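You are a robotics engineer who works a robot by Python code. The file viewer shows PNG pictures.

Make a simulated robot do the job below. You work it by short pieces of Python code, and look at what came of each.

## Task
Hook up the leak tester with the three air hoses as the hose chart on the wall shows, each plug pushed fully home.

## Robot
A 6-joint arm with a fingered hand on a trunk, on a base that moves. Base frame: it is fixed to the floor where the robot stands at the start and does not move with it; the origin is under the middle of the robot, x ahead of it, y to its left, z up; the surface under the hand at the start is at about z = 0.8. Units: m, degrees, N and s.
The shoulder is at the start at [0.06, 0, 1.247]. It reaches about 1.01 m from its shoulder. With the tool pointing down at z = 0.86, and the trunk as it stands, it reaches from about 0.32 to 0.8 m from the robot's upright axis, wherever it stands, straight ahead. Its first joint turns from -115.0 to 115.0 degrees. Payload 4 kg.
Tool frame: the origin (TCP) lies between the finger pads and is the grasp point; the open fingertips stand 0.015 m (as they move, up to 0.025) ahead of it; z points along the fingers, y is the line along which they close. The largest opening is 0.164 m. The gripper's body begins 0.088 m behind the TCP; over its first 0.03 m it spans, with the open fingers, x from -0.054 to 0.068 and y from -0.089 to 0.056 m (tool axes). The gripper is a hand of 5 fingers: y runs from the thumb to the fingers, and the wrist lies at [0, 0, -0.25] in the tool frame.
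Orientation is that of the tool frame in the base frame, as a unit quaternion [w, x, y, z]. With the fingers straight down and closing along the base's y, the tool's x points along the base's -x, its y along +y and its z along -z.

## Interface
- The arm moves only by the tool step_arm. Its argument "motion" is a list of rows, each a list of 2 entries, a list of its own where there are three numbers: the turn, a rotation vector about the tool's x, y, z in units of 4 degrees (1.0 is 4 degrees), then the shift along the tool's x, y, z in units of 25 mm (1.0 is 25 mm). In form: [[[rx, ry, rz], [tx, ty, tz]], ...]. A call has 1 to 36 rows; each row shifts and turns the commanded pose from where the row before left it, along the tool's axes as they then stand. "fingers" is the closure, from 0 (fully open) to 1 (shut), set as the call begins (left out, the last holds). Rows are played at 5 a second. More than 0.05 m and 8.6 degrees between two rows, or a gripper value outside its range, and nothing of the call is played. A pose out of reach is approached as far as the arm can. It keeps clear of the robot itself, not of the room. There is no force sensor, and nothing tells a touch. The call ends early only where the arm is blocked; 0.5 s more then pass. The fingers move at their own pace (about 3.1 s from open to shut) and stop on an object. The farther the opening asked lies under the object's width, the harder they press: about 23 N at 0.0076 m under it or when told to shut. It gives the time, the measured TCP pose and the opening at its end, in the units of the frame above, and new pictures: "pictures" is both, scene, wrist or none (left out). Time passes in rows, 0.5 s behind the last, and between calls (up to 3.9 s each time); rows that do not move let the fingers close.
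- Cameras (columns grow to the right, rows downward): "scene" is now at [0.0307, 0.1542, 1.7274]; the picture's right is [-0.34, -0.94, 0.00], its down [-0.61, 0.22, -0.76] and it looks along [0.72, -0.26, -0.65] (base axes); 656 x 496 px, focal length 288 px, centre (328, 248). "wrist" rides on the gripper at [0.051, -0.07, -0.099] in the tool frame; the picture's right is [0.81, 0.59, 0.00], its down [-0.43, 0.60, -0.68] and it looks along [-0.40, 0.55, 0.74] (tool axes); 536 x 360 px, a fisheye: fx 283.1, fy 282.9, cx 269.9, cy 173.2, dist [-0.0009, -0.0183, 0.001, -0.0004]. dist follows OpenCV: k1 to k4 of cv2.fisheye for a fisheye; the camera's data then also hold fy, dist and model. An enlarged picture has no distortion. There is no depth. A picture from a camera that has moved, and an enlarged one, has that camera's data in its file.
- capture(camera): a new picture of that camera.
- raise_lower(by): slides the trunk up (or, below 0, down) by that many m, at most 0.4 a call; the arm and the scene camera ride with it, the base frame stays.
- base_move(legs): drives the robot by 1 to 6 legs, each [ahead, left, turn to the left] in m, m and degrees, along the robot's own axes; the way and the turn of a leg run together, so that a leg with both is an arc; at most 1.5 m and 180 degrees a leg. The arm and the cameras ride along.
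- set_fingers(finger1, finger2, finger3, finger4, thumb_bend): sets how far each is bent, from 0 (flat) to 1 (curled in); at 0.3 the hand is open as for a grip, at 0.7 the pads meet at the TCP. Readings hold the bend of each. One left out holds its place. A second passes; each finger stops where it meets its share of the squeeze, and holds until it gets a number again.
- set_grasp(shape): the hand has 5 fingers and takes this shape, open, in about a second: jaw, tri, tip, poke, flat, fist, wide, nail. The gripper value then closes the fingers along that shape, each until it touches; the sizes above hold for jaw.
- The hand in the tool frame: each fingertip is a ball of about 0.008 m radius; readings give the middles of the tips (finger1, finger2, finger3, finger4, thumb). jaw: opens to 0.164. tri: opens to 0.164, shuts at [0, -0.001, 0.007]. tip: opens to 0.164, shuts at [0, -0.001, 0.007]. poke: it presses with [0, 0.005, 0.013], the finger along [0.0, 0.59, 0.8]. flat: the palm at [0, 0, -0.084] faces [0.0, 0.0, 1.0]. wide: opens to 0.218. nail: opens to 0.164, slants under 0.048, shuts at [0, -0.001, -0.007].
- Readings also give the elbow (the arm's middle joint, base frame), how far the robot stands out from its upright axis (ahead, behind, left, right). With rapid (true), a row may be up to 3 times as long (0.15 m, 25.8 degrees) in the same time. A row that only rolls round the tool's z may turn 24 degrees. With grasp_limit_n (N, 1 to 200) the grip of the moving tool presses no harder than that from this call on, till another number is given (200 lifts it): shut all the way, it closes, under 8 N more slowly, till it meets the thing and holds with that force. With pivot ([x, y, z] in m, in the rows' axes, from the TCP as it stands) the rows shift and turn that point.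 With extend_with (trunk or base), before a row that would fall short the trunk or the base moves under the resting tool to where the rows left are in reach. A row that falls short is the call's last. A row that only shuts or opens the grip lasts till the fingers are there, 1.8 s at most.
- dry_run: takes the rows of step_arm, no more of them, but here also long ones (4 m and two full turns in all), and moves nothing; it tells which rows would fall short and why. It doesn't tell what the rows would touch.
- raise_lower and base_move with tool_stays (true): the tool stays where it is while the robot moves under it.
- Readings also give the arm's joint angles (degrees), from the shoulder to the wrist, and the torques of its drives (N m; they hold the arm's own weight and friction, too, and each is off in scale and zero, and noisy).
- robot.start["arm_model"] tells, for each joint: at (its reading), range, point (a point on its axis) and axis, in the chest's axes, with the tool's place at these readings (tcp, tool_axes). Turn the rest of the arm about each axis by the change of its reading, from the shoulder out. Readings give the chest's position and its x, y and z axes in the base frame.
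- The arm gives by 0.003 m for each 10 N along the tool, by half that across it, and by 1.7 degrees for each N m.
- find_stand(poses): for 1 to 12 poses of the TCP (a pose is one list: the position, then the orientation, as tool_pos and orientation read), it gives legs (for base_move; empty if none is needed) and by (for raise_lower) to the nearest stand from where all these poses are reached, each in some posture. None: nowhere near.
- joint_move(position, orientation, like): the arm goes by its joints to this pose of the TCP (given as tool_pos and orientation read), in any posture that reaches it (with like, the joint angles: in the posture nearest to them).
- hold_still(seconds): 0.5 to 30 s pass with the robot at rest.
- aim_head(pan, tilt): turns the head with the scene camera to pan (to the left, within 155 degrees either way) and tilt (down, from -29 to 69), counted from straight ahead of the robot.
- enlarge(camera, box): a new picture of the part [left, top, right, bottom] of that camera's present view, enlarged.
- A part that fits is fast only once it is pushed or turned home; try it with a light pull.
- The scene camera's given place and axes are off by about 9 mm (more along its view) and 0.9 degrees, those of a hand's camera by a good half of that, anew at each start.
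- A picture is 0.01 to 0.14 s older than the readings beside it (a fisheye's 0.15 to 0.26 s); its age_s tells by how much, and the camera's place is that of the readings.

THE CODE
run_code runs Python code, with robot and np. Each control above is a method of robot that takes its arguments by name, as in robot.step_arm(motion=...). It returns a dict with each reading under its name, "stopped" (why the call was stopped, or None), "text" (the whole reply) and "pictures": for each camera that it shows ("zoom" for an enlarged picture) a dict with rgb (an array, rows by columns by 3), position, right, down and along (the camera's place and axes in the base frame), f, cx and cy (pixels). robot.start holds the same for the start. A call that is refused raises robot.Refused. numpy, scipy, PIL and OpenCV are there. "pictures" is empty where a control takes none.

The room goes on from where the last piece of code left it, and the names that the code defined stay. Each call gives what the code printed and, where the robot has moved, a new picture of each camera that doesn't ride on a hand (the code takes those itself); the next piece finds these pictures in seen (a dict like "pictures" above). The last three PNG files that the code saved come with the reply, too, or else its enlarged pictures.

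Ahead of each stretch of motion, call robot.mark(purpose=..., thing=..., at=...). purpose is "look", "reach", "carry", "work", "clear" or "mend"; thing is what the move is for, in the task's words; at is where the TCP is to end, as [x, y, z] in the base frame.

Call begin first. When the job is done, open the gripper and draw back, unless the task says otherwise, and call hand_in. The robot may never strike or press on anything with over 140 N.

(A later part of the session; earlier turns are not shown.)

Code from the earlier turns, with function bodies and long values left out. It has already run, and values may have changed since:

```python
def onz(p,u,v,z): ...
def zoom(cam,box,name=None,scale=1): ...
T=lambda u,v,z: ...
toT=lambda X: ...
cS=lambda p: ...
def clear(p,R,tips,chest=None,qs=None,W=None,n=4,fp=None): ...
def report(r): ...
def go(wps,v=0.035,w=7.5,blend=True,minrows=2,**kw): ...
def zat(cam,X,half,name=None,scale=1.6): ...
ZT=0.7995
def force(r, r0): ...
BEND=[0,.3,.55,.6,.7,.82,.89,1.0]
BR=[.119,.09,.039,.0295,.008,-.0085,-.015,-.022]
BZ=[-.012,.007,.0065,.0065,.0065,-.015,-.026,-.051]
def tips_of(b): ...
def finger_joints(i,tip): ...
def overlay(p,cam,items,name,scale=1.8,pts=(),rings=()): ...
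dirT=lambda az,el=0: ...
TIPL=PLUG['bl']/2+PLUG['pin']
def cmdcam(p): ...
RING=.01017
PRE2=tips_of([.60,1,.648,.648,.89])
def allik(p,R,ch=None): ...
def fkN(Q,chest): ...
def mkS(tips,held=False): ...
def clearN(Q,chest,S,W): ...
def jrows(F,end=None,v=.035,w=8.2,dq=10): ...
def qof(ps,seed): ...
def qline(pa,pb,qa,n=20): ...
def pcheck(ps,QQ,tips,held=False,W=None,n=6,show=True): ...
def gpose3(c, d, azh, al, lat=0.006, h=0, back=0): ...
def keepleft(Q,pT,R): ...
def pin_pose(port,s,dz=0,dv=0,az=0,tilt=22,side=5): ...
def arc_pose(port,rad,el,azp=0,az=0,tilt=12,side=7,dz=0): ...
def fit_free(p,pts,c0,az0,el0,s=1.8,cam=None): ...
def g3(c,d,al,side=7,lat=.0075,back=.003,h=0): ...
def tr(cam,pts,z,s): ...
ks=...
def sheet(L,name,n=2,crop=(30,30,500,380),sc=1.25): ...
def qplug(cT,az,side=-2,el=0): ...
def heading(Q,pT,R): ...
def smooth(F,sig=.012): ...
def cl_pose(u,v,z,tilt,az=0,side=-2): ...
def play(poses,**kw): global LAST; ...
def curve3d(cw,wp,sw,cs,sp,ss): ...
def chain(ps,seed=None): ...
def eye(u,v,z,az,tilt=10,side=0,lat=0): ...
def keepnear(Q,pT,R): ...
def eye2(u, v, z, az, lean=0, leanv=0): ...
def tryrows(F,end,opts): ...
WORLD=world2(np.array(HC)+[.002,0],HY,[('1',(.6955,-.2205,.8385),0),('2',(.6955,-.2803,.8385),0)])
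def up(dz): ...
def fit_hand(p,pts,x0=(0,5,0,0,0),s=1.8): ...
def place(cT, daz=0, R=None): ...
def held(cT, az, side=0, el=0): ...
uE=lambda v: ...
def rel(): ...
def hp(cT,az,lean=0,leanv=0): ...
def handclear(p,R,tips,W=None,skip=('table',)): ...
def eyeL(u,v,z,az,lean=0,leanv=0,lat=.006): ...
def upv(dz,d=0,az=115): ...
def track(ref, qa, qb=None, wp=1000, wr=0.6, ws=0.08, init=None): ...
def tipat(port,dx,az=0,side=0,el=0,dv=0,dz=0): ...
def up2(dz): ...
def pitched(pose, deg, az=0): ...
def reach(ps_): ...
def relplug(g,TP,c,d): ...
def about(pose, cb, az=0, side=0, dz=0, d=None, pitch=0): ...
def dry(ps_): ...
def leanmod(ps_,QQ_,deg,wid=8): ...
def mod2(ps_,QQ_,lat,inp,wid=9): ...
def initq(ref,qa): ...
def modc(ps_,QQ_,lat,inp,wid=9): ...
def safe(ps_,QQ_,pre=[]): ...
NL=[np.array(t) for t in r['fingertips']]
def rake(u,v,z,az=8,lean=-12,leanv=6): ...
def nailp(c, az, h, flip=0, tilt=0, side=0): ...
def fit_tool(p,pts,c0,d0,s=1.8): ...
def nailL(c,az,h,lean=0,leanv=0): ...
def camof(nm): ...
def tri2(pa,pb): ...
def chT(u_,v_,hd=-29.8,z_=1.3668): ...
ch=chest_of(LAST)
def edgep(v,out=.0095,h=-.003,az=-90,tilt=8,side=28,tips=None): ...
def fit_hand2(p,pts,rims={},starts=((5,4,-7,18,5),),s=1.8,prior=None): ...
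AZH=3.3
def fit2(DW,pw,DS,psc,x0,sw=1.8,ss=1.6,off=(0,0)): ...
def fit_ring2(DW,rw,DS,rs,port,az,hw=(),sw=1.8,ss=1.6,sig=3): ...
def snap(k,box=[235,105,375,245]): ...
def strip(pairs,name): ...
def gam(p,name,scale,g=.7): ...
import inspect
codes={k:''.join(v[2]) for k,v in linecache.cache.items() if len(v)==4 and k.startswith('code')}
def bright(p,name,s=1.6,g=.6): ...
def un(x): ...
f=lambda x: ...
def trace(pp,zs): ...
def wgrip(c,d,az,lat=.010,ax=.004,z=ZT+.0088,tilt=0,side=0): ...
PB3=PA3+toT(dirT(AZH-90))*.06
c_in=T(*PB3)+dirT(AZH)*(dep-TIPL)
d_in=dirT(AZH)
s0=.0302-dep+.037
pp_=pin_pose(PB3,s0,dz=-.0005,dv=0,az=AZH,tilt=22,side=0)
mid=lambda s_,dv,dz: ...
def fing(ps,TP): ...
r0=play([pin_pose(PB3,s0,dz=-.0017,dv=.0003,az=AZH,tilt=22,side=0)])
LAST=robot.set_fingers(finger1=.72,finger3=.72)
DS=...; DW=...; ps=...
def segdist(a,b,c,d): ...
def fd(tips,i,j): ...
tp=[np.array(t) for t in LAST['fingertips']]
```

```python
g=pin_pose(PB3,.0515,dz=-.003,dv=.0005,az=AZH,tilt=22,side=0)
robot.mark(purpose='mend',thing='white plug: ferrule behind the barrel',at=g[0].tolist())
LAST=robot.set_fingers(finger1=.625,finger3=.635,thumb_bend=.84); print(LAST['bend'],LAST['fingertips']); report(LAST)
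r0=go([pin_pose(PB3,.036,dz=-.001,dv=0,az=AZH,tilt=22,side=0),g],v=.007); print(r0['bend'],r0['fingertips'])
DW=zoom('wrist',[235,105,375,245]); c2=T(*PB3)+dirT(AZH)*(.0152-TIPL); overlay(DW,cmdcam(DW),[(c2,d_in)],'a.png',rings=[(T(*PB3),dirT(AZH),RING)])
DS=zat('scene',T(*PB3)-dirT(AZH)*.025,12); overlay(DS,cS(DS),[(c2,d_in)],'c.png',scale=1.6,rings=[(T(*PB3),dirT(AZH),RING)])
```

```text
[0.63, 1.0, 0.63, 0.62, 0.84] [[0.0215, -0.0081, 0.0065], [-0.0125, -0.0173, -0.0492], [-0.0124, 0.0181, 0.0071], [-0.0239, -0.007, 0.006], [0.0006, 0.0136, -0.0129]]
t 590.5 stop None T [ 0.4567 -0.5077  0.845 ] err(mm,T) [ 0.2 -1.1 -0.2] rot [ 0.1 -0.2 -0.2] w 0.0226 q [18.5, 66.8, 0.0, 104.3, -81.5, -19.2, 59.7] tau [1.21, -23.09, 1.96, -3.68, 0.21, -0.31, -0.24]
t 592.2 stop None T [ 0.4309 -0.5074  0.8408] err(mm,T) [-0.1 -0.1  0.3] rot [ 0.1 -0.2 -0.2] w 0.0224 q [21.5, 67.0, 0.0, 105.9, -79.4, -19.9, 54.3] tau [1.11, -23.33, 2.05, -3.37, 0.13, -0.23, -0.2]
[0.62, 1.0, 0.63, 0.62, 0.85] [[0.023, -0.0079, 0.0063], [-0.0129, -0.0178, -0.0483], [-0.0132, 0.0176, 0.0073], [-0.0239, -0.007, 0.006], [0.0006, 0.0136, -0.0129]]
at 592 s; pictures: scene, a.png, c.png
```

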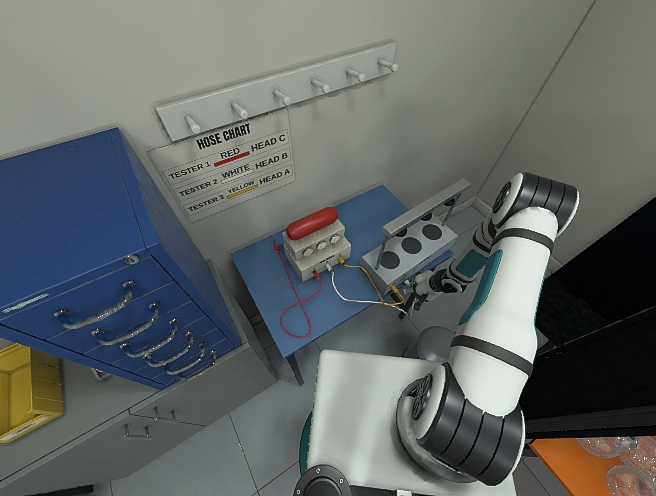

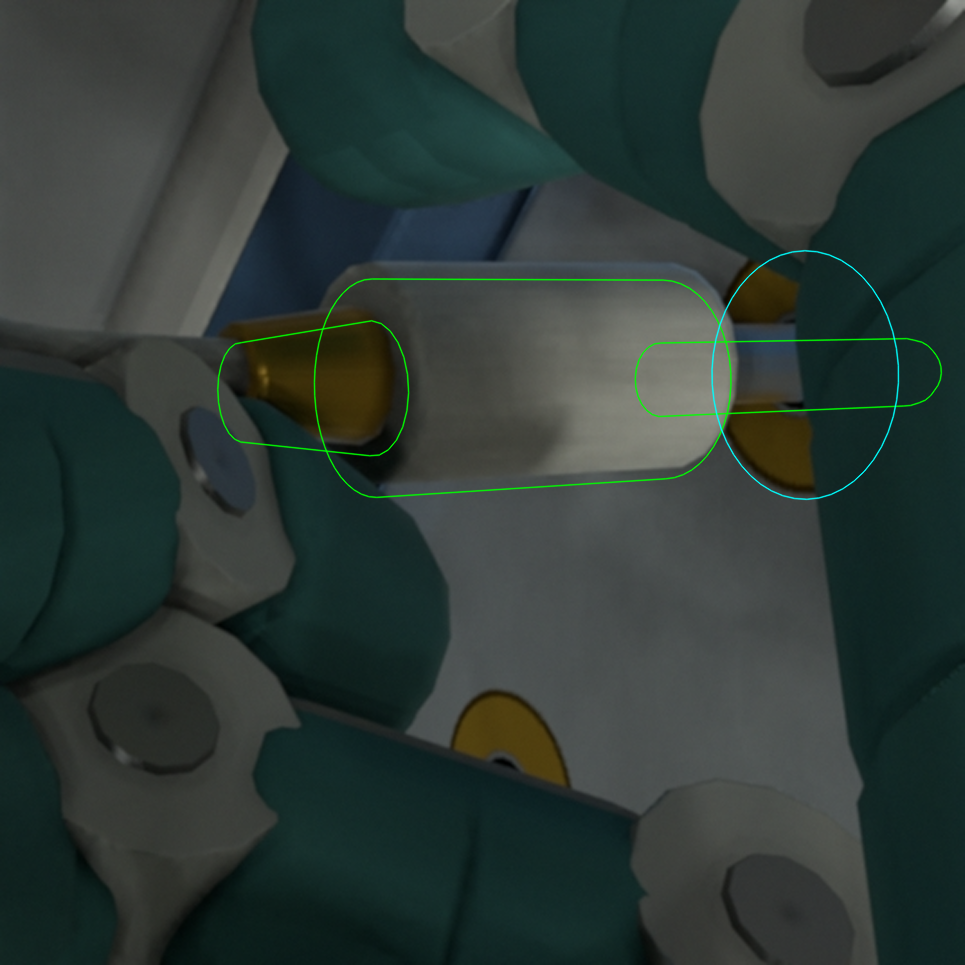

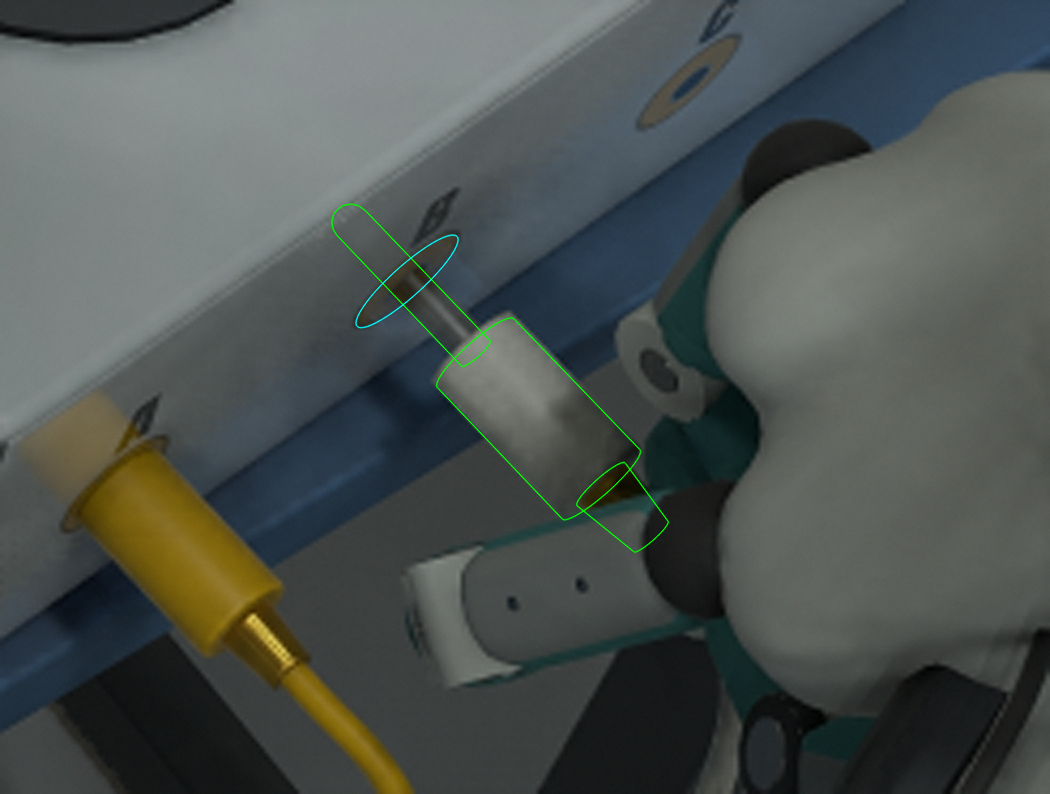

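```python
LAST=robot.set_fingers(finger1=.72,finger3=.72); print(LAST['bend'],LAST['fingertips']); report(LAST); print(force(LAST,r0))
D2=zoom('wrist',[235,105,375,245],'b.png',1.8)
robot.mark(purpose='work',thing='white plug: push home in test head port B',at=pin_pose(PB3,.0225,az=AZH,tilt=22,side=0)[0].tolist())
ps=[pin_pose(PB3,s_,dz=dz_,dv=.0008,az=AZH,tilt=22,side=0) for s_,dz_ in zip(np.linspace(.049,.028,10),np.linspace(-.0027,-.0005,10))]
r=play(ps); print(r['bend'],r['fingertips'],force(r,r0))
DW=zoom('wrist',[235,105,375,245],'a.png',1.8)
DS=zat('scene',T(*PB3)-dirT(AZH)*.015,12); bright(DS,'c.png')
```

```text
[0.69, 1.0, 0.7, 0.62, 0.87] [[0.009, -0.0033, 0.0062], [-0.0118, -0.0168, -0.0466], [-0.0057, 0.0065, 0.0056], [-0.0239, -0.007, 0.006], [0.0006, 0.0136, -0.0129]]
t 593.5 stop None T [ 0.4312 -0.509   0.8401] err(mm,T) [ 0.2 -1.7 -0.4] rot [ 0.1 -0.2 -0.2] w 0.0134 q [21.4, 67.0, 0.0, 105.9, -79.4, -19.9, 54.4] tau [1.64, -22.33, 2.03, -3.24, 0.23, 0.03, -0.27]
[-0.3 -0.6 -2.1]
t 596.0 stop None T [ 0.4477 -0.5066  0.8407] err(mm,T) [-6.8 -0.9 -2.3] rot [ 0.1  0.1 -0.3] w 0.0146 q [19.1, 67.2, 0.0, 104.5, -80.9, -19.0, 58.5] tau [-3.76, -29.47, 2.01, -8.74, 0.51, -3.42, -0.2]
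[0.72, 1.0, 0.72, 0.62, 0.84] [[0.0021, -0.0075, 0.0043], [-0.0128, -0.0176, -0.0485], [-0.009, -0.0001, 0.0042], [-0.0239, -0.007, 0.006], [0.0007, 0.0139, -0.014]] [13.4  0.   4.8]
at 596 s; pictures: scene, b.png, a.png, c.png
```

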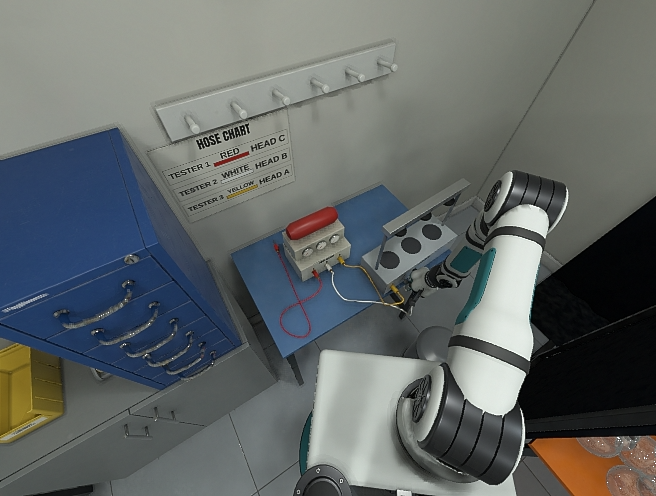

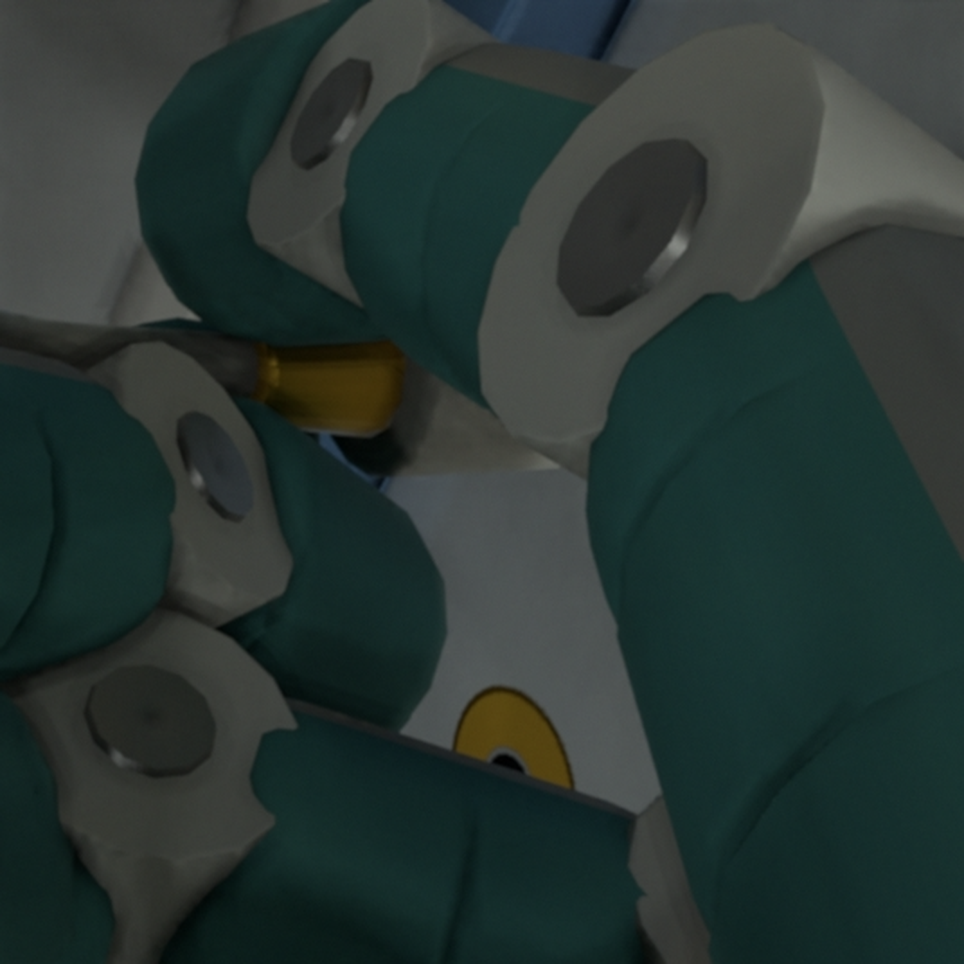

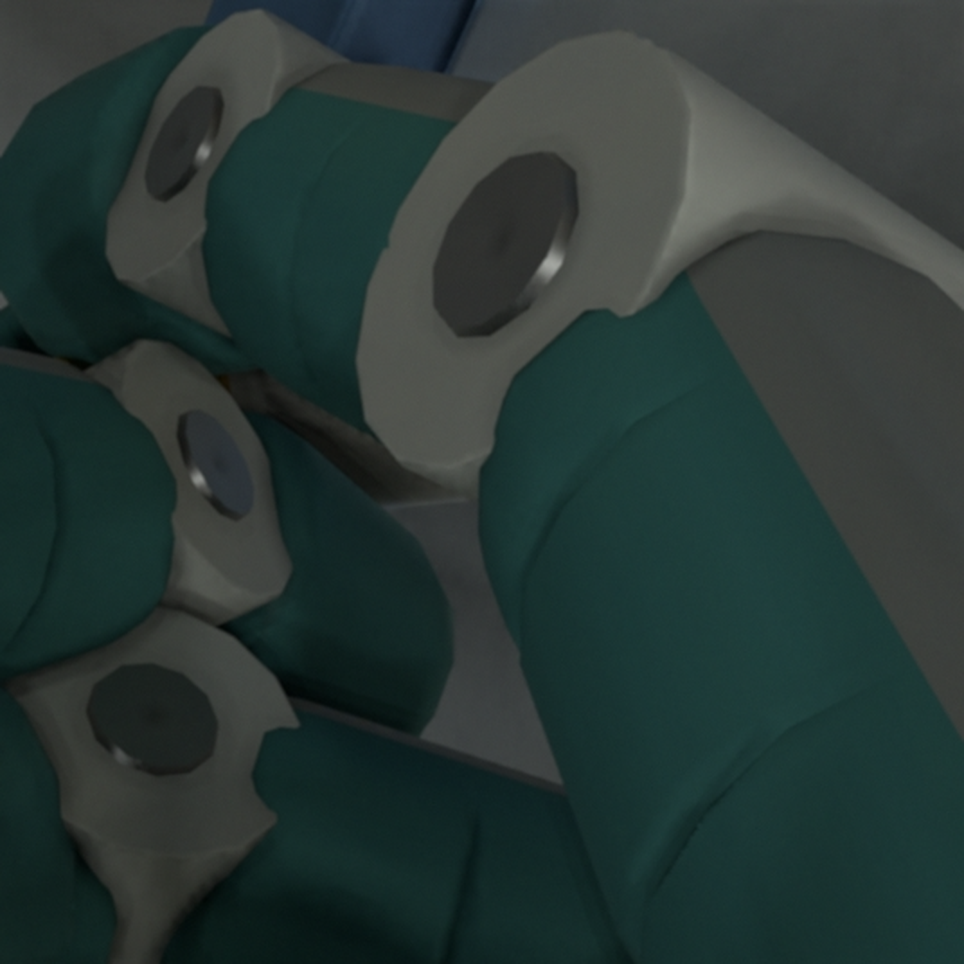

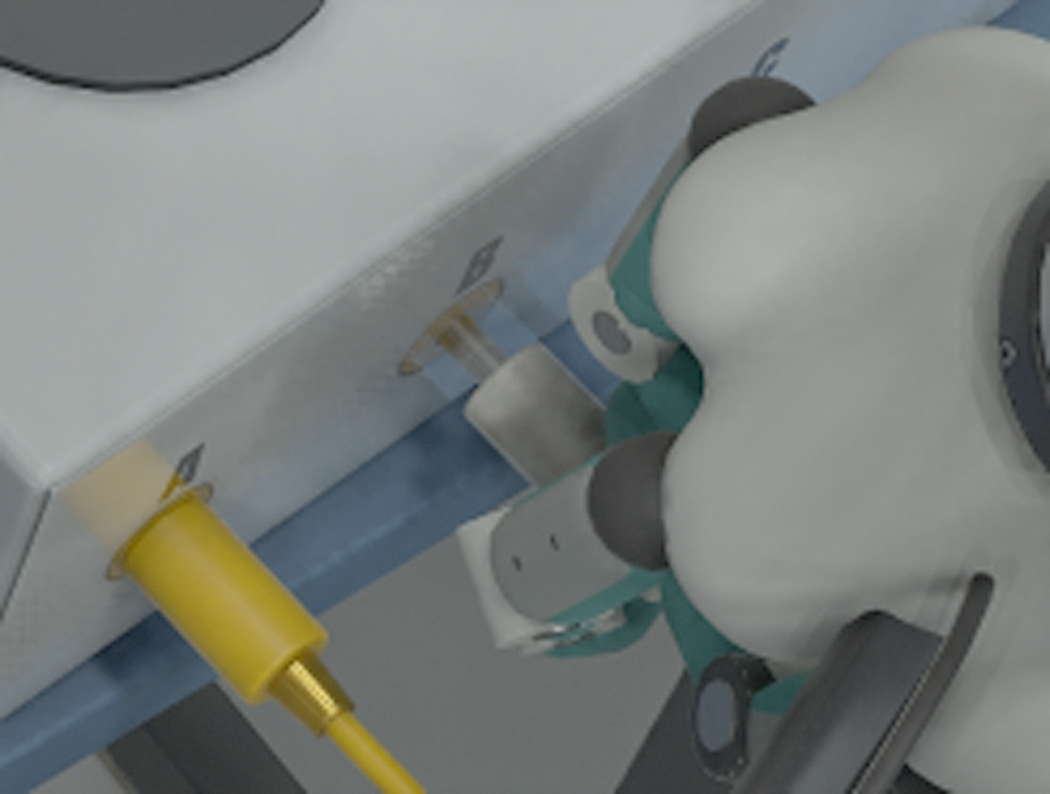

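```python
g=pin_pose(PB3,.0135,dz=-.0003,dv=.0008,az=AZH,tilt=22,side=0)
r=go([g],v=.0022); print(r['bend'],r['fingertips'],force(r,r0))
DW=zoom('wrist',[235,105,375,245],'a.png',1.8)
DS=zat('scene',T(*PB3)-dirT(AZH)*.015,12); bright(DS,'c.png')
```

```text
t 598.3 stop None T [ 0.4611 -0.506   0.8407] err(mm,T) [-7.8 -1.2 -2.5] rot [ 0.1  0.1 -0.3] w 0.0174 q [17.5, 67.4, 0.0, 103.3, -82.1, -18.6, 61.4] tau [-3.85, -30.0, 2.06, -9.36, 0.78, -3.85, -0.29]
[0.72, 1.0, 0.72, 0.61, 0.85] [[0.0017, -0.0123, 0.0033], [-0.0118, -0.0167, -0.0467], [-0.0119, -0.0041, 0.0033], [-0.0254, -0.0073, 0.0067], [0.0002, 0.0145, -0.0154]] [14.8  0.2  5.5]
at 598 s; pictures: scene, a.png, c.png
```

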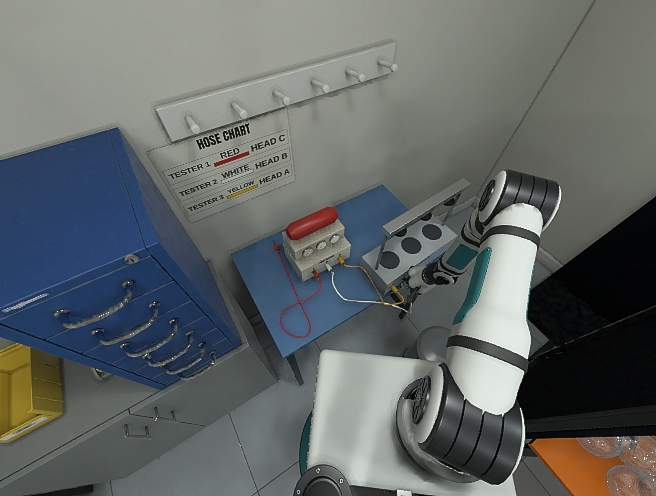

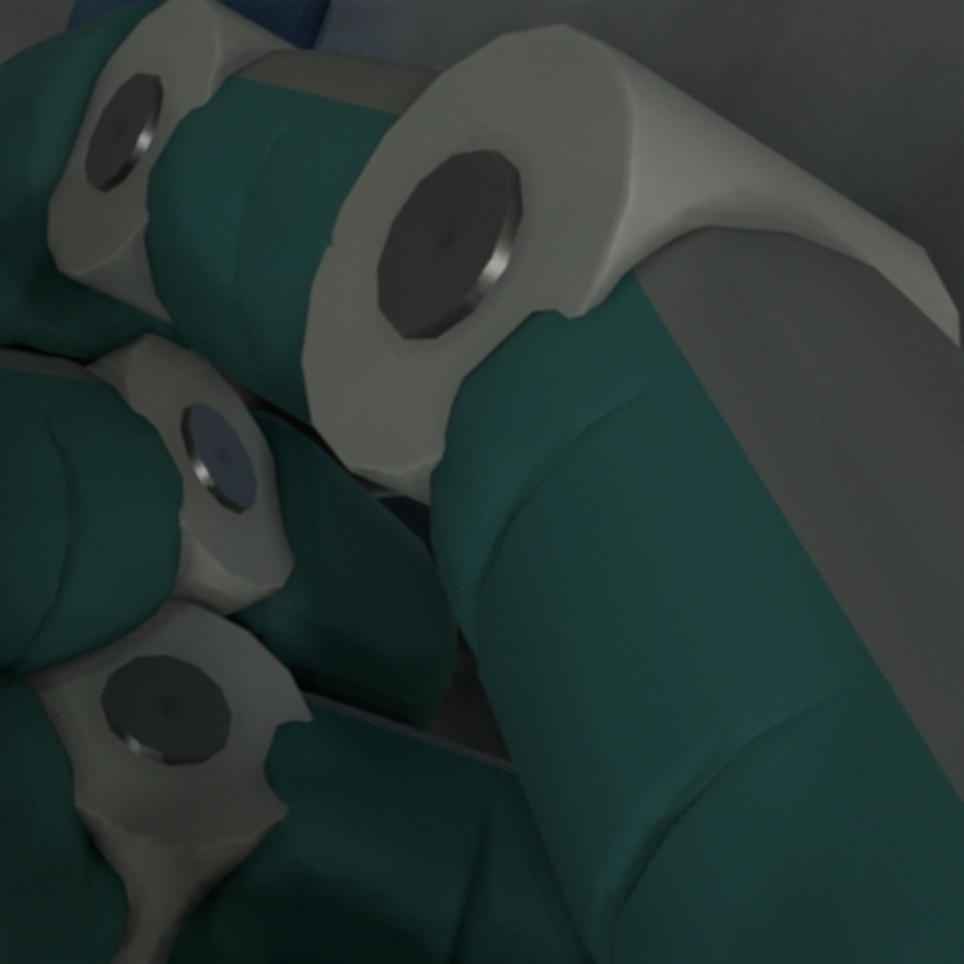

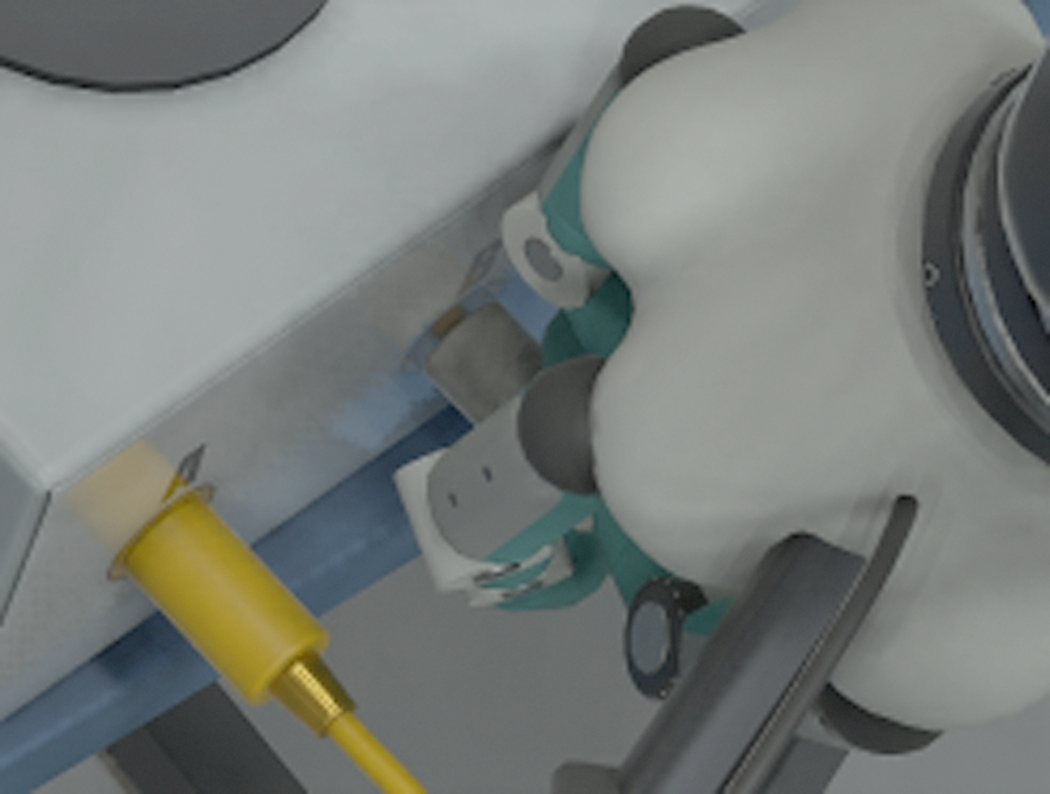

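```python
g=pin_pose(PB3,.0065,dz=0,dv=.001,az=AZH,tilt=22,side=0)
print(clear(*pin_pose(PB3,.0155,az=AZH,tilt=22,side=0),[np.array(t) for t in LAST['fingertips']],ch,np.array(LAST['joint angles']),n=4)[2])
r=go([g],v=.002); print(r['bend'],r['fingertips'],force(r,r0))
DS=zat('scene',T(*PB3)-dirT(AZH)*.015,12); bright(DS,'c.png')
```

```text
[('f2/head', 2), ('f5/head', 10), ('f1/head', 18), ('f3/head', 20)]
t 600.0 stop None T [ 0.466  -0.5031  0.8406] err(mm,T) [-9.9  1.1 -2.9] rot [ 0.4  0.1 -0.4] w 0.0185 q [17.0, 67.6, 0.0, 102.9, -82.4, -18.6, 62.5] tau [-7.71, -31.97, 2.07, -11.76, 0.91, -5.64, -0.38]
[0.72, 1.0, 0.72, 0.6, 0.83] [[-0.0007, -0.0126, 0.0027], [-0.0125, -0.0175, -0.0478], [-0.0135, -0.0045, 0.0013], [-0.0266, -0.0094, 0.0064], [0.0003, 0.0138, -0.0162]] [23.5  1.7  5. ]
at 600 s; pictures: scene, c.png
```

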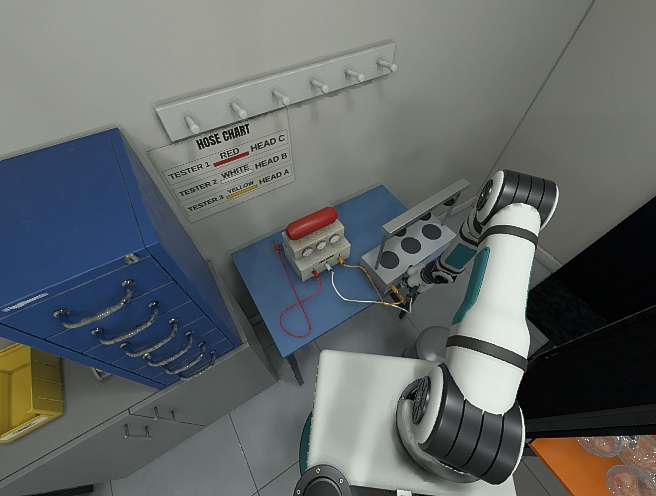

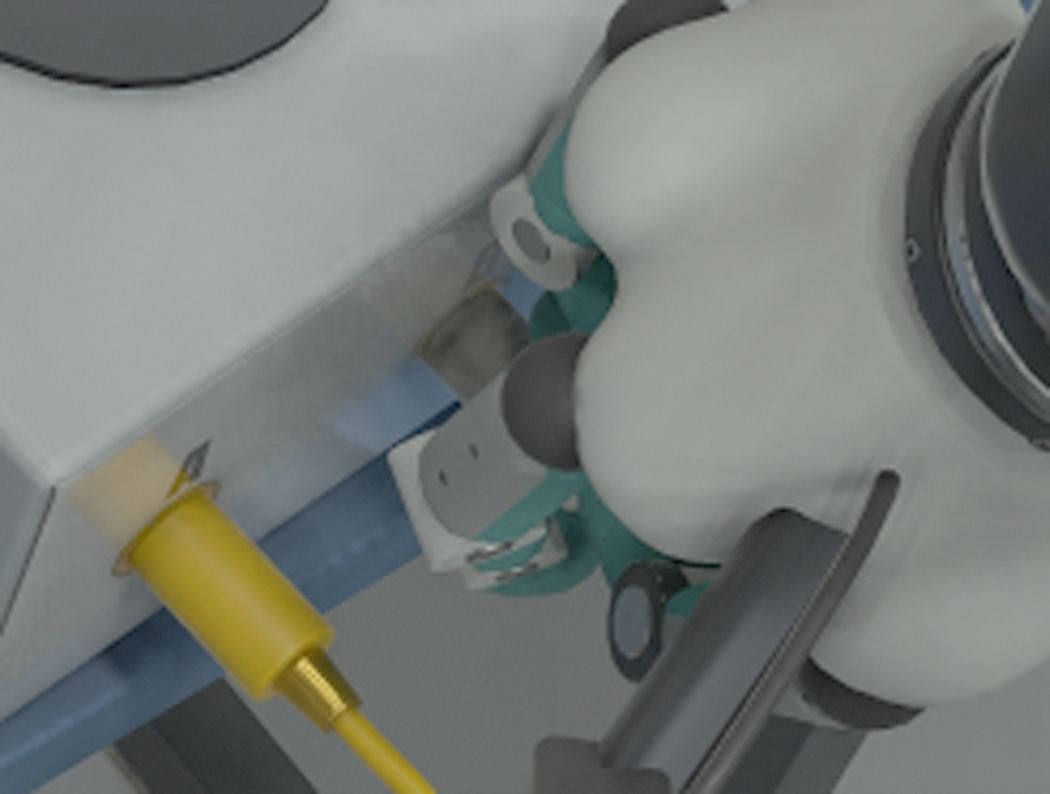

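```python
g=pin_pose(PB3,.040,dz=-.002,dv=.0003,az=AZH,tilt=22,side=0)
robot.mark(purpose='work',thing='light pull on white plug in test head port B',at=g[0].tolist())
r=go([g],v=.008); print(r['bend'],r['fingertips'],force(r,r0))
DS=zat('scene',T(*PB3)-dirT(AZH)*.015,12); bright(DS,'b.png')
DS2=zat('scene',T(.68,-.20,.80),62,'a.png',2.0)
```

```text
t 601.9 stop None T [ 0.444  -0.5066  0.8381] err(mm,T) [ 1.5  0.2 -3.4] rot [ 0.1  0.  -0.1] w 0.0112 q [19.9, 67.3, 0.0, 105.0, -79.9, -19.5, 56.3] tau [3.69, -27.26, 1.96, -5.48, 0.62, 0.09, -0.25]
[0.7, 1.0, 0.7, 0.62, 0.86] [[0.0107, 0.0025, 0.0064], [-0.0125, -0.0167, -0.0469], [-0.0048, 0.0051, 0.0064], [-0.0233, -0.008, 0.0071], [-0.0001, 0.0147, -0.0155]] [-2.5 -4.3  6.2]
at 602 s; pictures: scene, b.png, a.png
```

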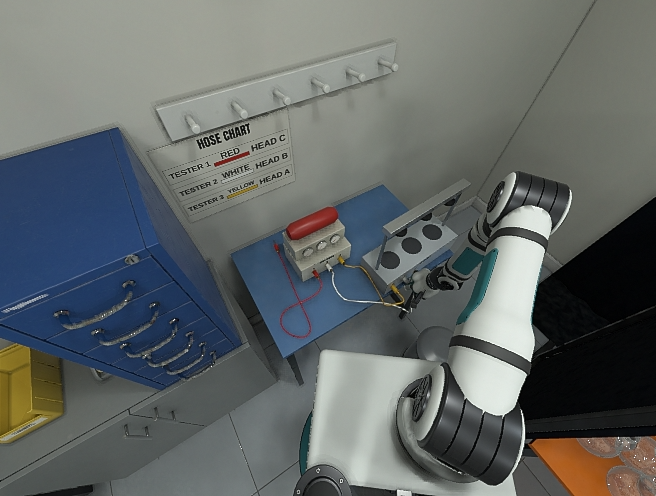

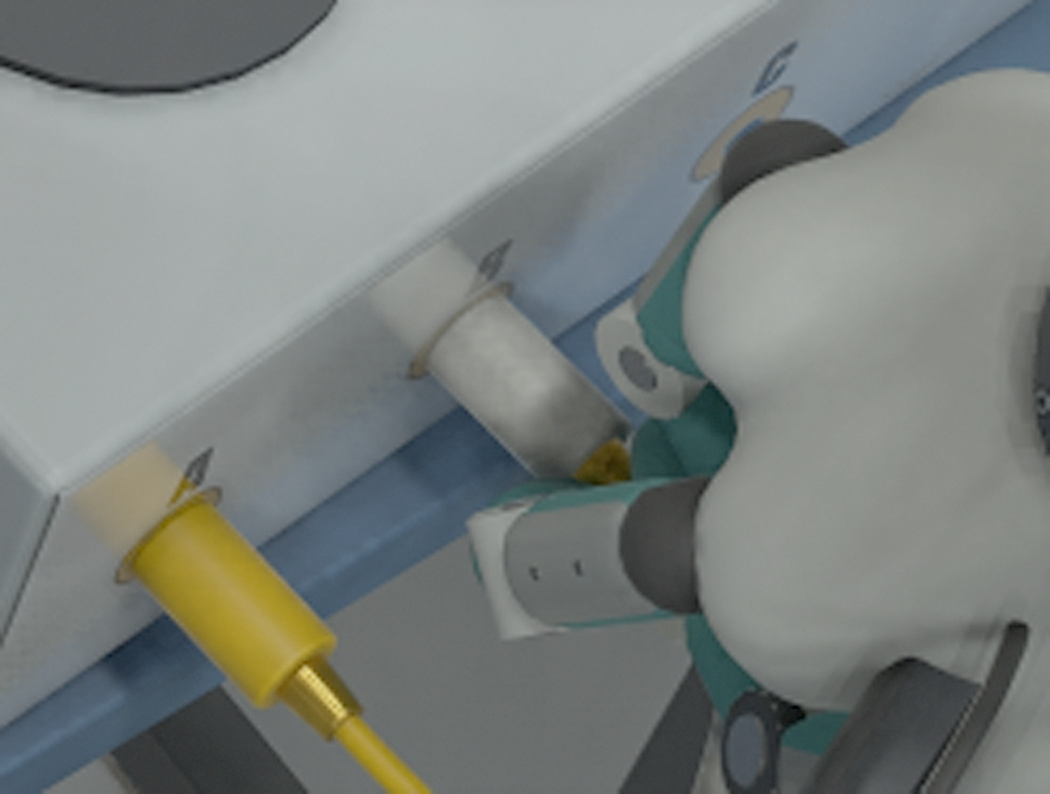

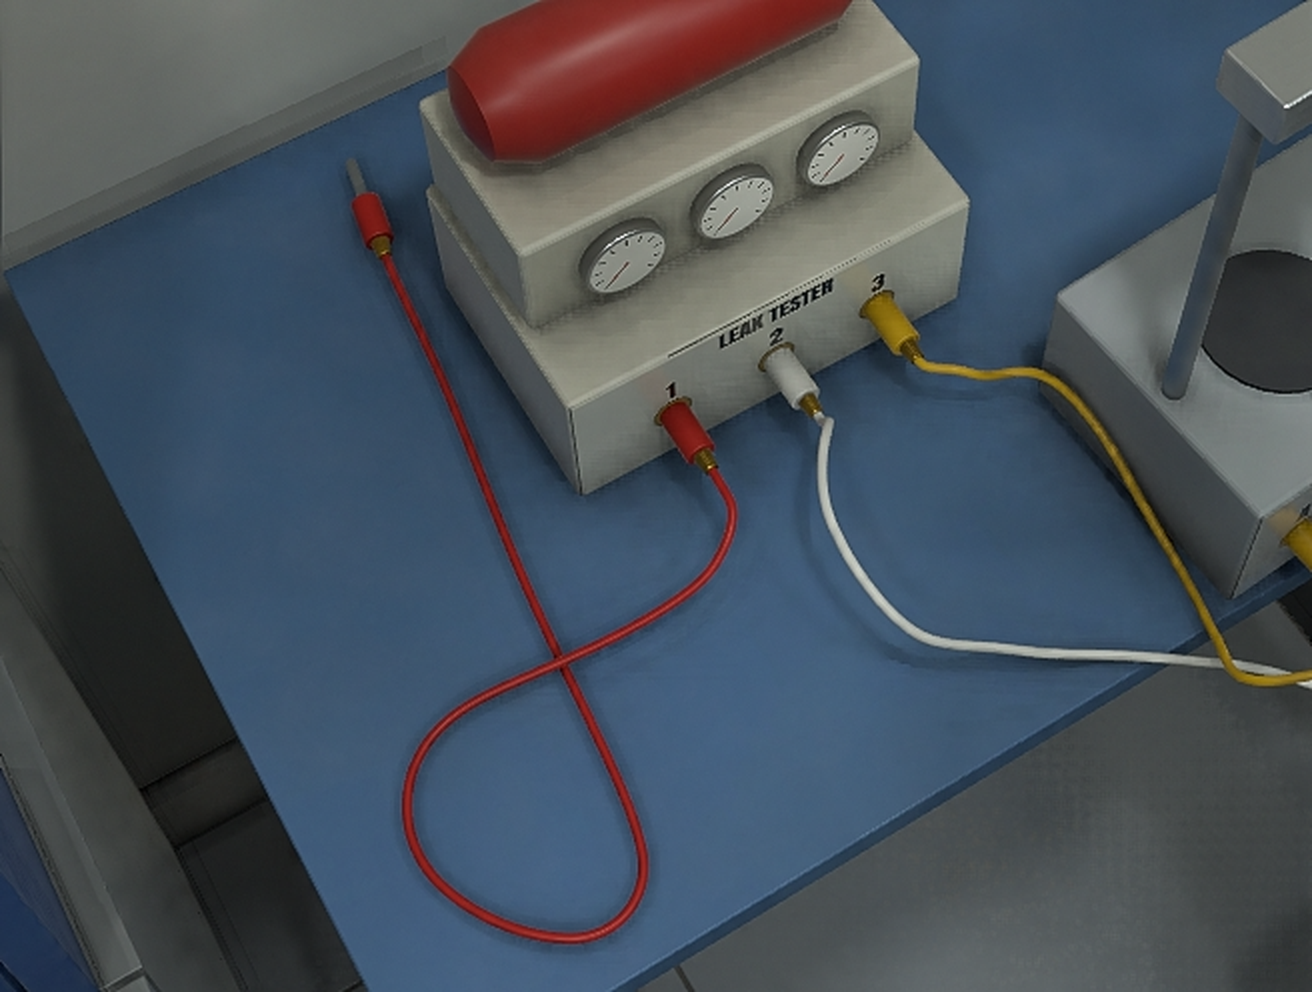

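```python
for k,o in WORLD.items(): print(k,[np.round(a,3).tolist() if not isinstance(a,str) else a for a in o])
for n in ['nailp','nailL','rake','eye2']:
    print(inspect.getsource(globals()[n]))
print(np.round(NL,4))
ks=[int(k[4:]) for k in codes if 'nailp' in codes[k] or 'rake(' in codes[k]]; print(sorted(ks))
DS3=zat('scene',T(.72,.05,.85),95,'a.png',2.0)
```

```text
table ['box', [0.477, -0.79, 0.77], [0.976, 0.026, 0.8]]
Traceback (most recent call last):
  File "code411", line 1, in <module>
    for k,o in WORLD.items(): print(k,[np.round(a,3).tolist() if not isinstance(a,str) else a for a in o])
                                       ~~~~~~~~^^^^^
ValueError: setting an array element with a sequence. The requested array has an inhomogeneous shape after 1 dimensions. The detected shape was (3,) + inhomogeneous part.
at 602 s; pictures: none, as the robot has not moved
```

```python
for k,o in WORLD.items(): print(k,o)
print(np.round(NL,4))
ks=[int(k[4:]) for k in codes if 'nailp' in codes[k] or 'rake(' in codes[k]]; print(sorted(ks))
DS3=zat('scene',T(.72,.05,.85),95,'a.png',2.0)
```

```text
table ('box', array([ 0.477 , -0.79  ,  0.7695]), array([0.976 , 0.026 , 0.7995]))
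head ('rot', ('box', array([ 0.497 , -0.593 ,  0.7995]), array([ 0.643, -0.207,  0.889])), array([ 0.569, -0.599]), 3.3)
bar ('rot', ('box', array([ 0.553, -0.592,  1.111]), array([ 0.591, -0.21 ,  1.131])), array([ 0.57 , -0.599]), 3.3)
postL ('rot', ('cyl', array([ 0.571, -0.218]), 0.007, 0.88, 1.12), array([ 0.57 , -0.599]), 3.3)
postR ('rot', ('cyl', array([ 0.572, -0.585]), 0.007, 0.88, 1.12), array([ 0.57 , -0.599]), 3.3)
padA ('rot', ('cyl', array([ 0.57  , -0.2826]), 0.031, 1.061, 1.111), array([ 0.57 , -0.599]), 3.3)
discA ('rot', ('cyl', array([ 0.57  , -0.2826]), 0.042, 0.88, 0.892), array([ 0.57 , -0.599]), 3.3)
padB ('rot', ('cyl', array([ 0.57  , -0.4004]), 0.031, 1.061, 1.111), array([ 0.57 , -0.599]), 3.3)
discB ('rot', ('cyl', array([ 0.57  , -0.4004]), 0.042, 0.88, 0.892), array([ 0.57 , -0.599]), 3.3)
padC ('rot', ('cyl', array([ 0.57  , -0.5188]), 0.031, 1.061, 1.111), array([ 0.57 , -0.599]), 3.3)
discC ('rot', ('cyl', array([ 0.57  , -0.5188]), 0.042, 0.88, 0.892), array([ 0.57 , -0.599]), 3.3)
tlow ('box', array([ 0.699 , -0.396 ,  0.7995]), array([ 0.849, -0.171,  0.888]))
tup ('box', array([ 0.744, -0.391,  0.88 ]), array([ 0.845, -0.175,  0.961]))
gauges ('box', array([ 0.734, -0.364,  0.902]), array([ 0.747, -0.202,  0.945]))
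tank ('box', array([ 0.77 , -0.391,  0.95 ]), array([ 0.838, -0.181,  1.03 ]))
wall ('box', array([ 0.988, -2.   ,  0.   ]), array([1.2, 2. , 2.5]))
hooks ('box', array([ 0.89, -0.72,  1.36]), array([1.  , 0.03, 1.48]))
cab ('box', array([0.55, 0.12, 0.  ]), array([1.  , 0.6 , 1.44]))
plug1 ('cap', array([ 0.6955, -0.2205,  0.8385]), array([ 0.6655, -0.2205,  0.8385]), 0.008)
plug2 ('cap', array([ 0.6955, -0.2803,  0.8385]), array([ 0.6655, -0.2803,  0.8385]), 0.008)
plug3 ('cap', array([ 0.6955, -0.3405,  0.8385]), array([ 0.6655, -0.3405,  0.8385]), 0.008)
plugA ('cap', array([ 0.4852, -0.4446,  0.8387]), array([ 0.4473, -0.4468,  0.8387]), 0.008)
[[ 0.1115 -0.0358 -0.01  ]
 [ 0.0127  0.016  -0.0085]
 [-0.0118  0.0155 -0.0081]
 [-0.1115 -0.0361 -0.01  ]
 [ 0.0003 -0.0216 -0.0078]]
[318, 321, 322, 323, 327, 330, 331]
at 602 s; pictures: a.png
```

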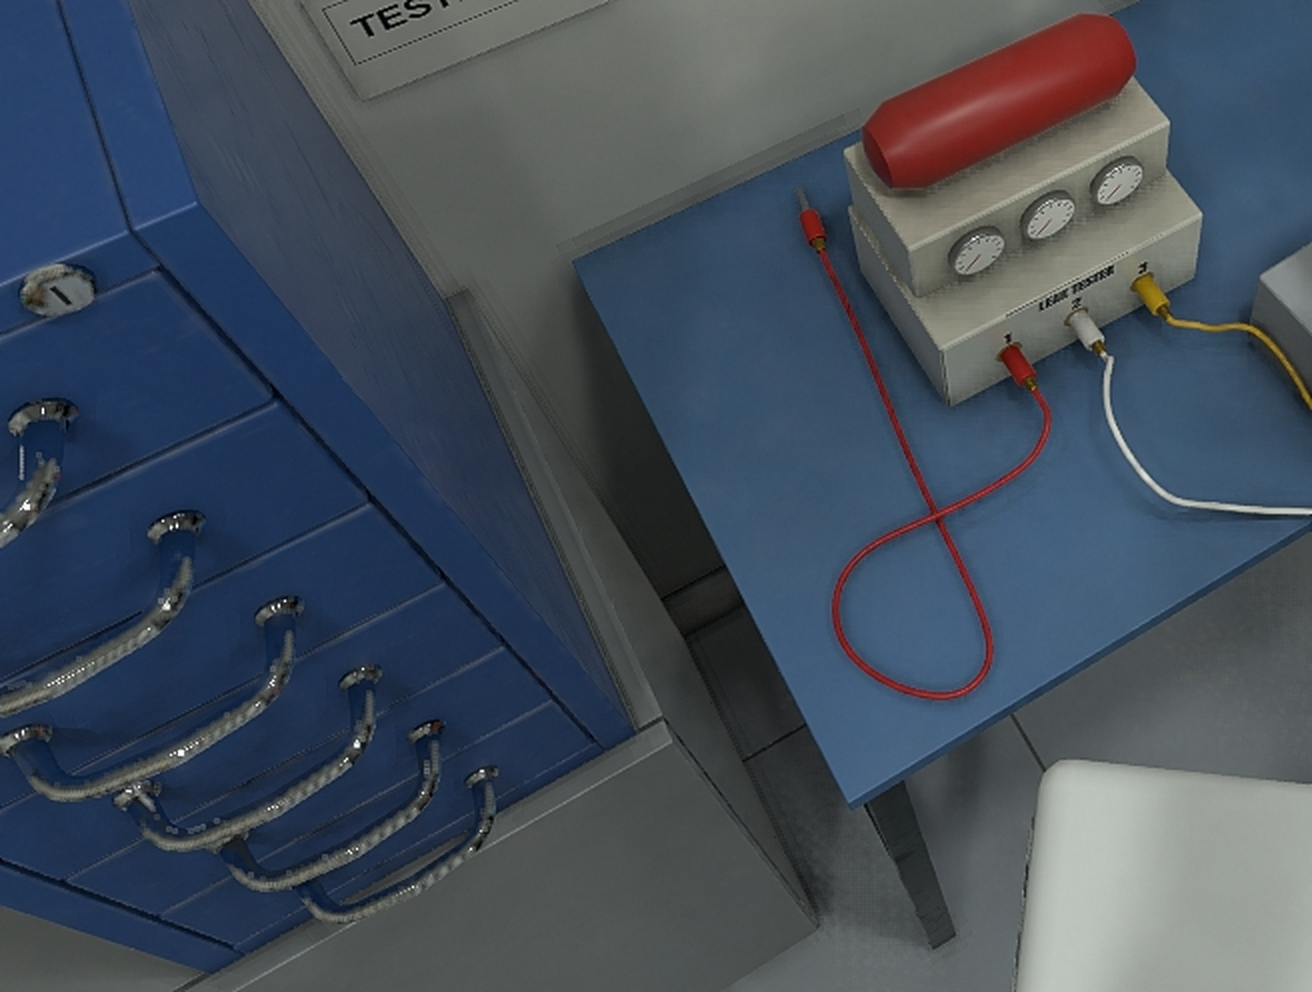

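```python
WORLD['plugB']=('cap',PB3.copy(),PB3-toT(dirT(AZH))*.038,.008)
cam2=cS(DS2)
leg=np.array([toT(onz(cam2,(u+.5)/2-.5,(v+.5)/2-.5,ZT+.003)) for u,v in[(610,765),(560,657),(535,602),(510,545),(485,487),(440,378)]]); print(leg.round(4))
def tract(path,c0=(.895,-.1525)):
    P=np.concatenate([np.linspace(a,b,60) for a,b in zip(path,path[1:])]); c=np.array(c0); L=np.linalg.norm(c-P[0])
    for p in P: d=c-p; c=p+d/np.linalg.norm(d)*min(L,np.linalg.norm(d))
    return c,np.degrees(np.arctan2(d[1],d[0]))
for path in([(.665,-.123),(.49,-.04)],[(.665,-.123),(.62,-.05),(.49,-.05)],[(.665,-.123),(.61,-.03),(.487,-.06)],[(.665,-.123),(.60,-.04),(.487,-.09)]):
    c,a=tract(np.array(path)); print(path,c.round(3),round(a))
    for fl in(0,1):
        g=nailp(c,a,0,flip=fl); print('   ',fl,allik(*g),clear(*g,NL,n=5)[2][1:])
for fl in(0,1): print(allik(*nailp((.50,-.235),-90,0,flip=fl)))
```

```text
[[ 0.5691 -0.1127  0.8025]
 [ 0.6286 -0.1189  0.8025]
 [ 0.66   -0.1223  0.8025]
 [ 0.6933 -0.1264  0.8025]
 [ 0.7282 -0.1309  0.8025]
 [ 0.7963 -0.1405  0.8025]]
[(0.665, -0.123), (0.49, -0.04)] [ 0.711 -0.109] -17
    0 [array([-41.,  82.,   0.,  67.,  -0.,  31., -69.])] [('f5/tlow', -2), ('f5/table', -1), ('f3/table', 0), ('f2/table', 0)]
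    1 [array([-41.,  82.,   0.,  67.,  -0.,  31., 111.])] [('f5/table', -1), ('f3/table', 0), ('f2/table', 0), ('f1/table', 3)]
[(0.665, -0.123), (0.62, -0.05), (0.49, -0.05)] [ 0.716 -0.101] -13
    0 [array([-42.,  83.,   0.,  65.,  -0.,  32., -73.])] [('f3/table', 0), ('f2/table', 0), ('f5/tlow', 2), ('f1/table', 3)]
    1 [array([-42.,  83.,   0.,  65.,  -0.,  32., 107.])] [('f3/table', 0), ('f2/table', 0), ('f2/tlow', 3), ('f1/table', 3)]
[(0.665, -0.123), (0.61, -0.03), (0.487, -0.06)] [ 0.716 -0.098] -10
    0 [array([-42.,  83.,   0.,  65.,  -0.,  32., -76.])] [('f3/table', 0), ('f2/table', 0), ('f1/table', 3), ('f4/table', 3)]
    1 [array([-42.,  83.,   0.,  65.,  -0.,  32., 104.])] [('f3/table', 0), ('f2/table', 0), ('f1/table', 3), ('f4/table', 3)]
[(0.665, -0.123), (0.6, -0.04), (0.487, -0.09)] [ 0.718 -0.108] -5
    0 [array([-41.,  83.,   0.,  65.,  -0.,  32., -82.])] [('f5/table', -1), ('f3/table', 0), ('f2/table', 0), ('f1/table', 3)]
    1 [array([-41.,  83.,   0.,  65.,  -0.,  32.,  98.])] [('f5/table', -1), ('f3/table', 0), ('f2/table', 0), ('f1/table', 3)]
[array([-25.,  70.,   0., 108.,  -1.,   2., -12.])]
[array([-24.,  70.,   0., 109.,  -1.,   1., 168.])]
at 602 s; pictures: none, as the robot has not moved
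```

```python
HP=[np.array(t) for t in tips_of([.645,1,.675,.675,.85])]; HP[1]=np.array(PRE2[1]); HP[4]=np.array([0,.0147,-.0155])
vleg=lambda u:np.interp(u,leg[:,0],leg[:,1])
Wt={k:WORLD[k] for k in('tlow','tup','gauges','tank','plug1','cab')}
for u in(.68,.70,.72):
    for tl,sd in[(0,0),(10,0),(18,0),(10,-6),(15,-8)]:
        g=eye(u,vleg(u),ZT+.0098,-7,tilt=tl,side=sd,lat=.002)
        print(u,tl,sd,clear(*g,HP,W=Wt,n=2)[2],[round((g[0]+g[1]@HP[i])[2]*1000-ZT*1000,1) for i in(0,2,3)],allik(*g)[:2])
for path in([(.70,-.127),(.62,-.06),(.488,-.03)],[(.70,-.127),(.62,-.075),(.488,-.055)]):
    c,a=tract(np.array(path)); print(path,c.round(3),round(a))
    for fl in(0,1):
        g=nailp(c,a,0,flip=fl); print('   ',fl,clear(*g,NL,W=Wt,n=3)[2])
```

```text
0.68 0 0 [('f3/tlow', -5), ('palm/tlow', 15)] [np.float64(10.1), np.float64(10.1), np.float64(10.1)] [array([-40.,  76.,   0.,  78.,  -0.,  26.,  27.])]
0.68 10 0 [('f3/tlow', -1), ('palm/tlow', 23)] [np.float64(10.1), np.float64(11.5), np.float64(8.7)] [array([-40.,  73.,   0.,  87., -10.,  10.,  38.])]
0.68 18 0 [('f3/tlow', 5), ('palm/tlow', 32)] [np.float64(10.1), np.float64(12.5), np.float64(7.7)] [array([-41.,  73.,   0.,  93.,  42.,  -5., -15.]), array([ -41.,   73.,    0.,   93., -138.,    5.,  166.])]
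0.68 10 -6 [('f3/tlow', 3), ('palm/tlow', 29)] [np.float64(8.2), np.float64(12.8), np.float64(10.1)] [array([ -43.,   74.,    0.,   86.,  145.,  -14., -116.]), array([-43.,  74.,   0.,  86., -35.,  14.,  64.])]
0.68 15 -8 [('f3/tlow', 7), ('f5/tlow', 36)] [np.float64(7.6), np.float64(13.9), np.float64(9.9)] [array([-45.,  74.,   0.,  89., 110., -12., -81.]), array([-45.,  74.,   0.,  89., -70.,  12.,  99.])]
0.7 0 0 [('f3/tlow', -7), ('palm/tup', 10)] [np.float64(10.1), np.float64(10.1), np.float64(10.1)] [array([-39.,  78.,   0.,  73.,  -0.,  29.,  27.])]
0.7 10 0 [('f3/tlow', -6), ('palm/tlow', 17)] [np.float64(10.1), np.float64(11.5), np.float64(8.7)] [array([-40.,  75.,   0.,  83.,  -8.,  12.,  35.])]
0.7 18 0 [('f3/tlow', -5), ('palm/tlow', 20)] [np.float64(10.1), np.float64(12.5), np.float64(7.7)] [array([-41.,  74.,   0.,  89.,  77.,  -3., -49.]), array([ -41.,   74.,    0.,   89., -104.,    3.,  131.])]
0.7 10 -6 [('f3/tlow', 0), ('f4/tlow', 22)] [np.float64(8.2), np.float64(12.8), np.float64(10.1)] [array([ -43.,   76.,    0.,   82.,  151.,  -16., -123.]), array([-43.,  76.,   0.,  82., -29.,  16.,  57.])]
0.7 15 -8 [('f3/tlow', 2), ('f4/tlow', 22)] [np.float64(7.6), np.float64(13.9), np.float64(9.9)] [array([-44.,  75.,   0.,  85., 122., -13., -93.]), array([-44.,  75.,   0.,  85., -58.,  13.,  87.])]
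0.72 0 0 [('f3/tlow', -10), ('palm/tup', -7)] [np.float64(10.1), np.float64(10.1), np.float64(10.1)] [array([-39.,  81.,   0.,  67.,  -0.,  32.,  26.])]
0.72 10 0 [('f3/tlow', -8), ('f3/tup', 6)] [np.float64(10.1), np.float64(11.5), np.float64(8.7)] [array([-40.,  77.,   0.,  78.,  -6.,  15.,  33.])]
0.72 18 0 [('f3/tlow', -7), ('f4/tlow', 9)] [np.float64(10.1), np.float64(12.5), np.float64(7.7)] [array([-40.,  75.,   0.,  85., 125.,  -4., -98.]), array([-40.,  75.,   0.,  85., -55.,   4.,  82.])]
0.72 10 -6 [('f3/tlow', -3), ('f3/tup', 8)] [np.float64(8.2), np.float64(12.8), np.float64(10.1)] [array([-42.,  77.,   0.,  77., -25.,  19.,  52.]), array([ -42.,   77.,    0.,   77.,  155.,  -19., -128.])]
0.72 15 -8 [('f3/tlow', 0), ('f4/tlow', 10)] [np.float64(7.6), np.float64(13.9), np.float64(9.9)] [array([ -44.,   76.,    0.,   81.,  131.,  -15., -103.]), array([-44.,  76.,   0.,  81., -49.,  15.,  77.])]
[(0.7, -0.127), (0.62, -0.06), (0.488, -0.03)] [ 0.676 -0.086] -17
    0 [('f4/tlow', 12), ('palm/tlow', 35), ('f5/tlow', 39)]
    1 [('f2/tlow', 15), ('palm/tlow', 31), ('f2/tup', 55)]
[(0.7, -0.127), (0.62, -0.075), (0.488, -0.055)] [ 0.68  -0.099] -13
    0 [('f4/tlow', 6), ('palm/tlow', 23), ('f5/tlow', 26)]
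    1 [('f2/tlow', 4), ('palm/tlow', 19), ('f2/tup', 44)]
at 602 s; pictures: none, as the robot has not moved
```

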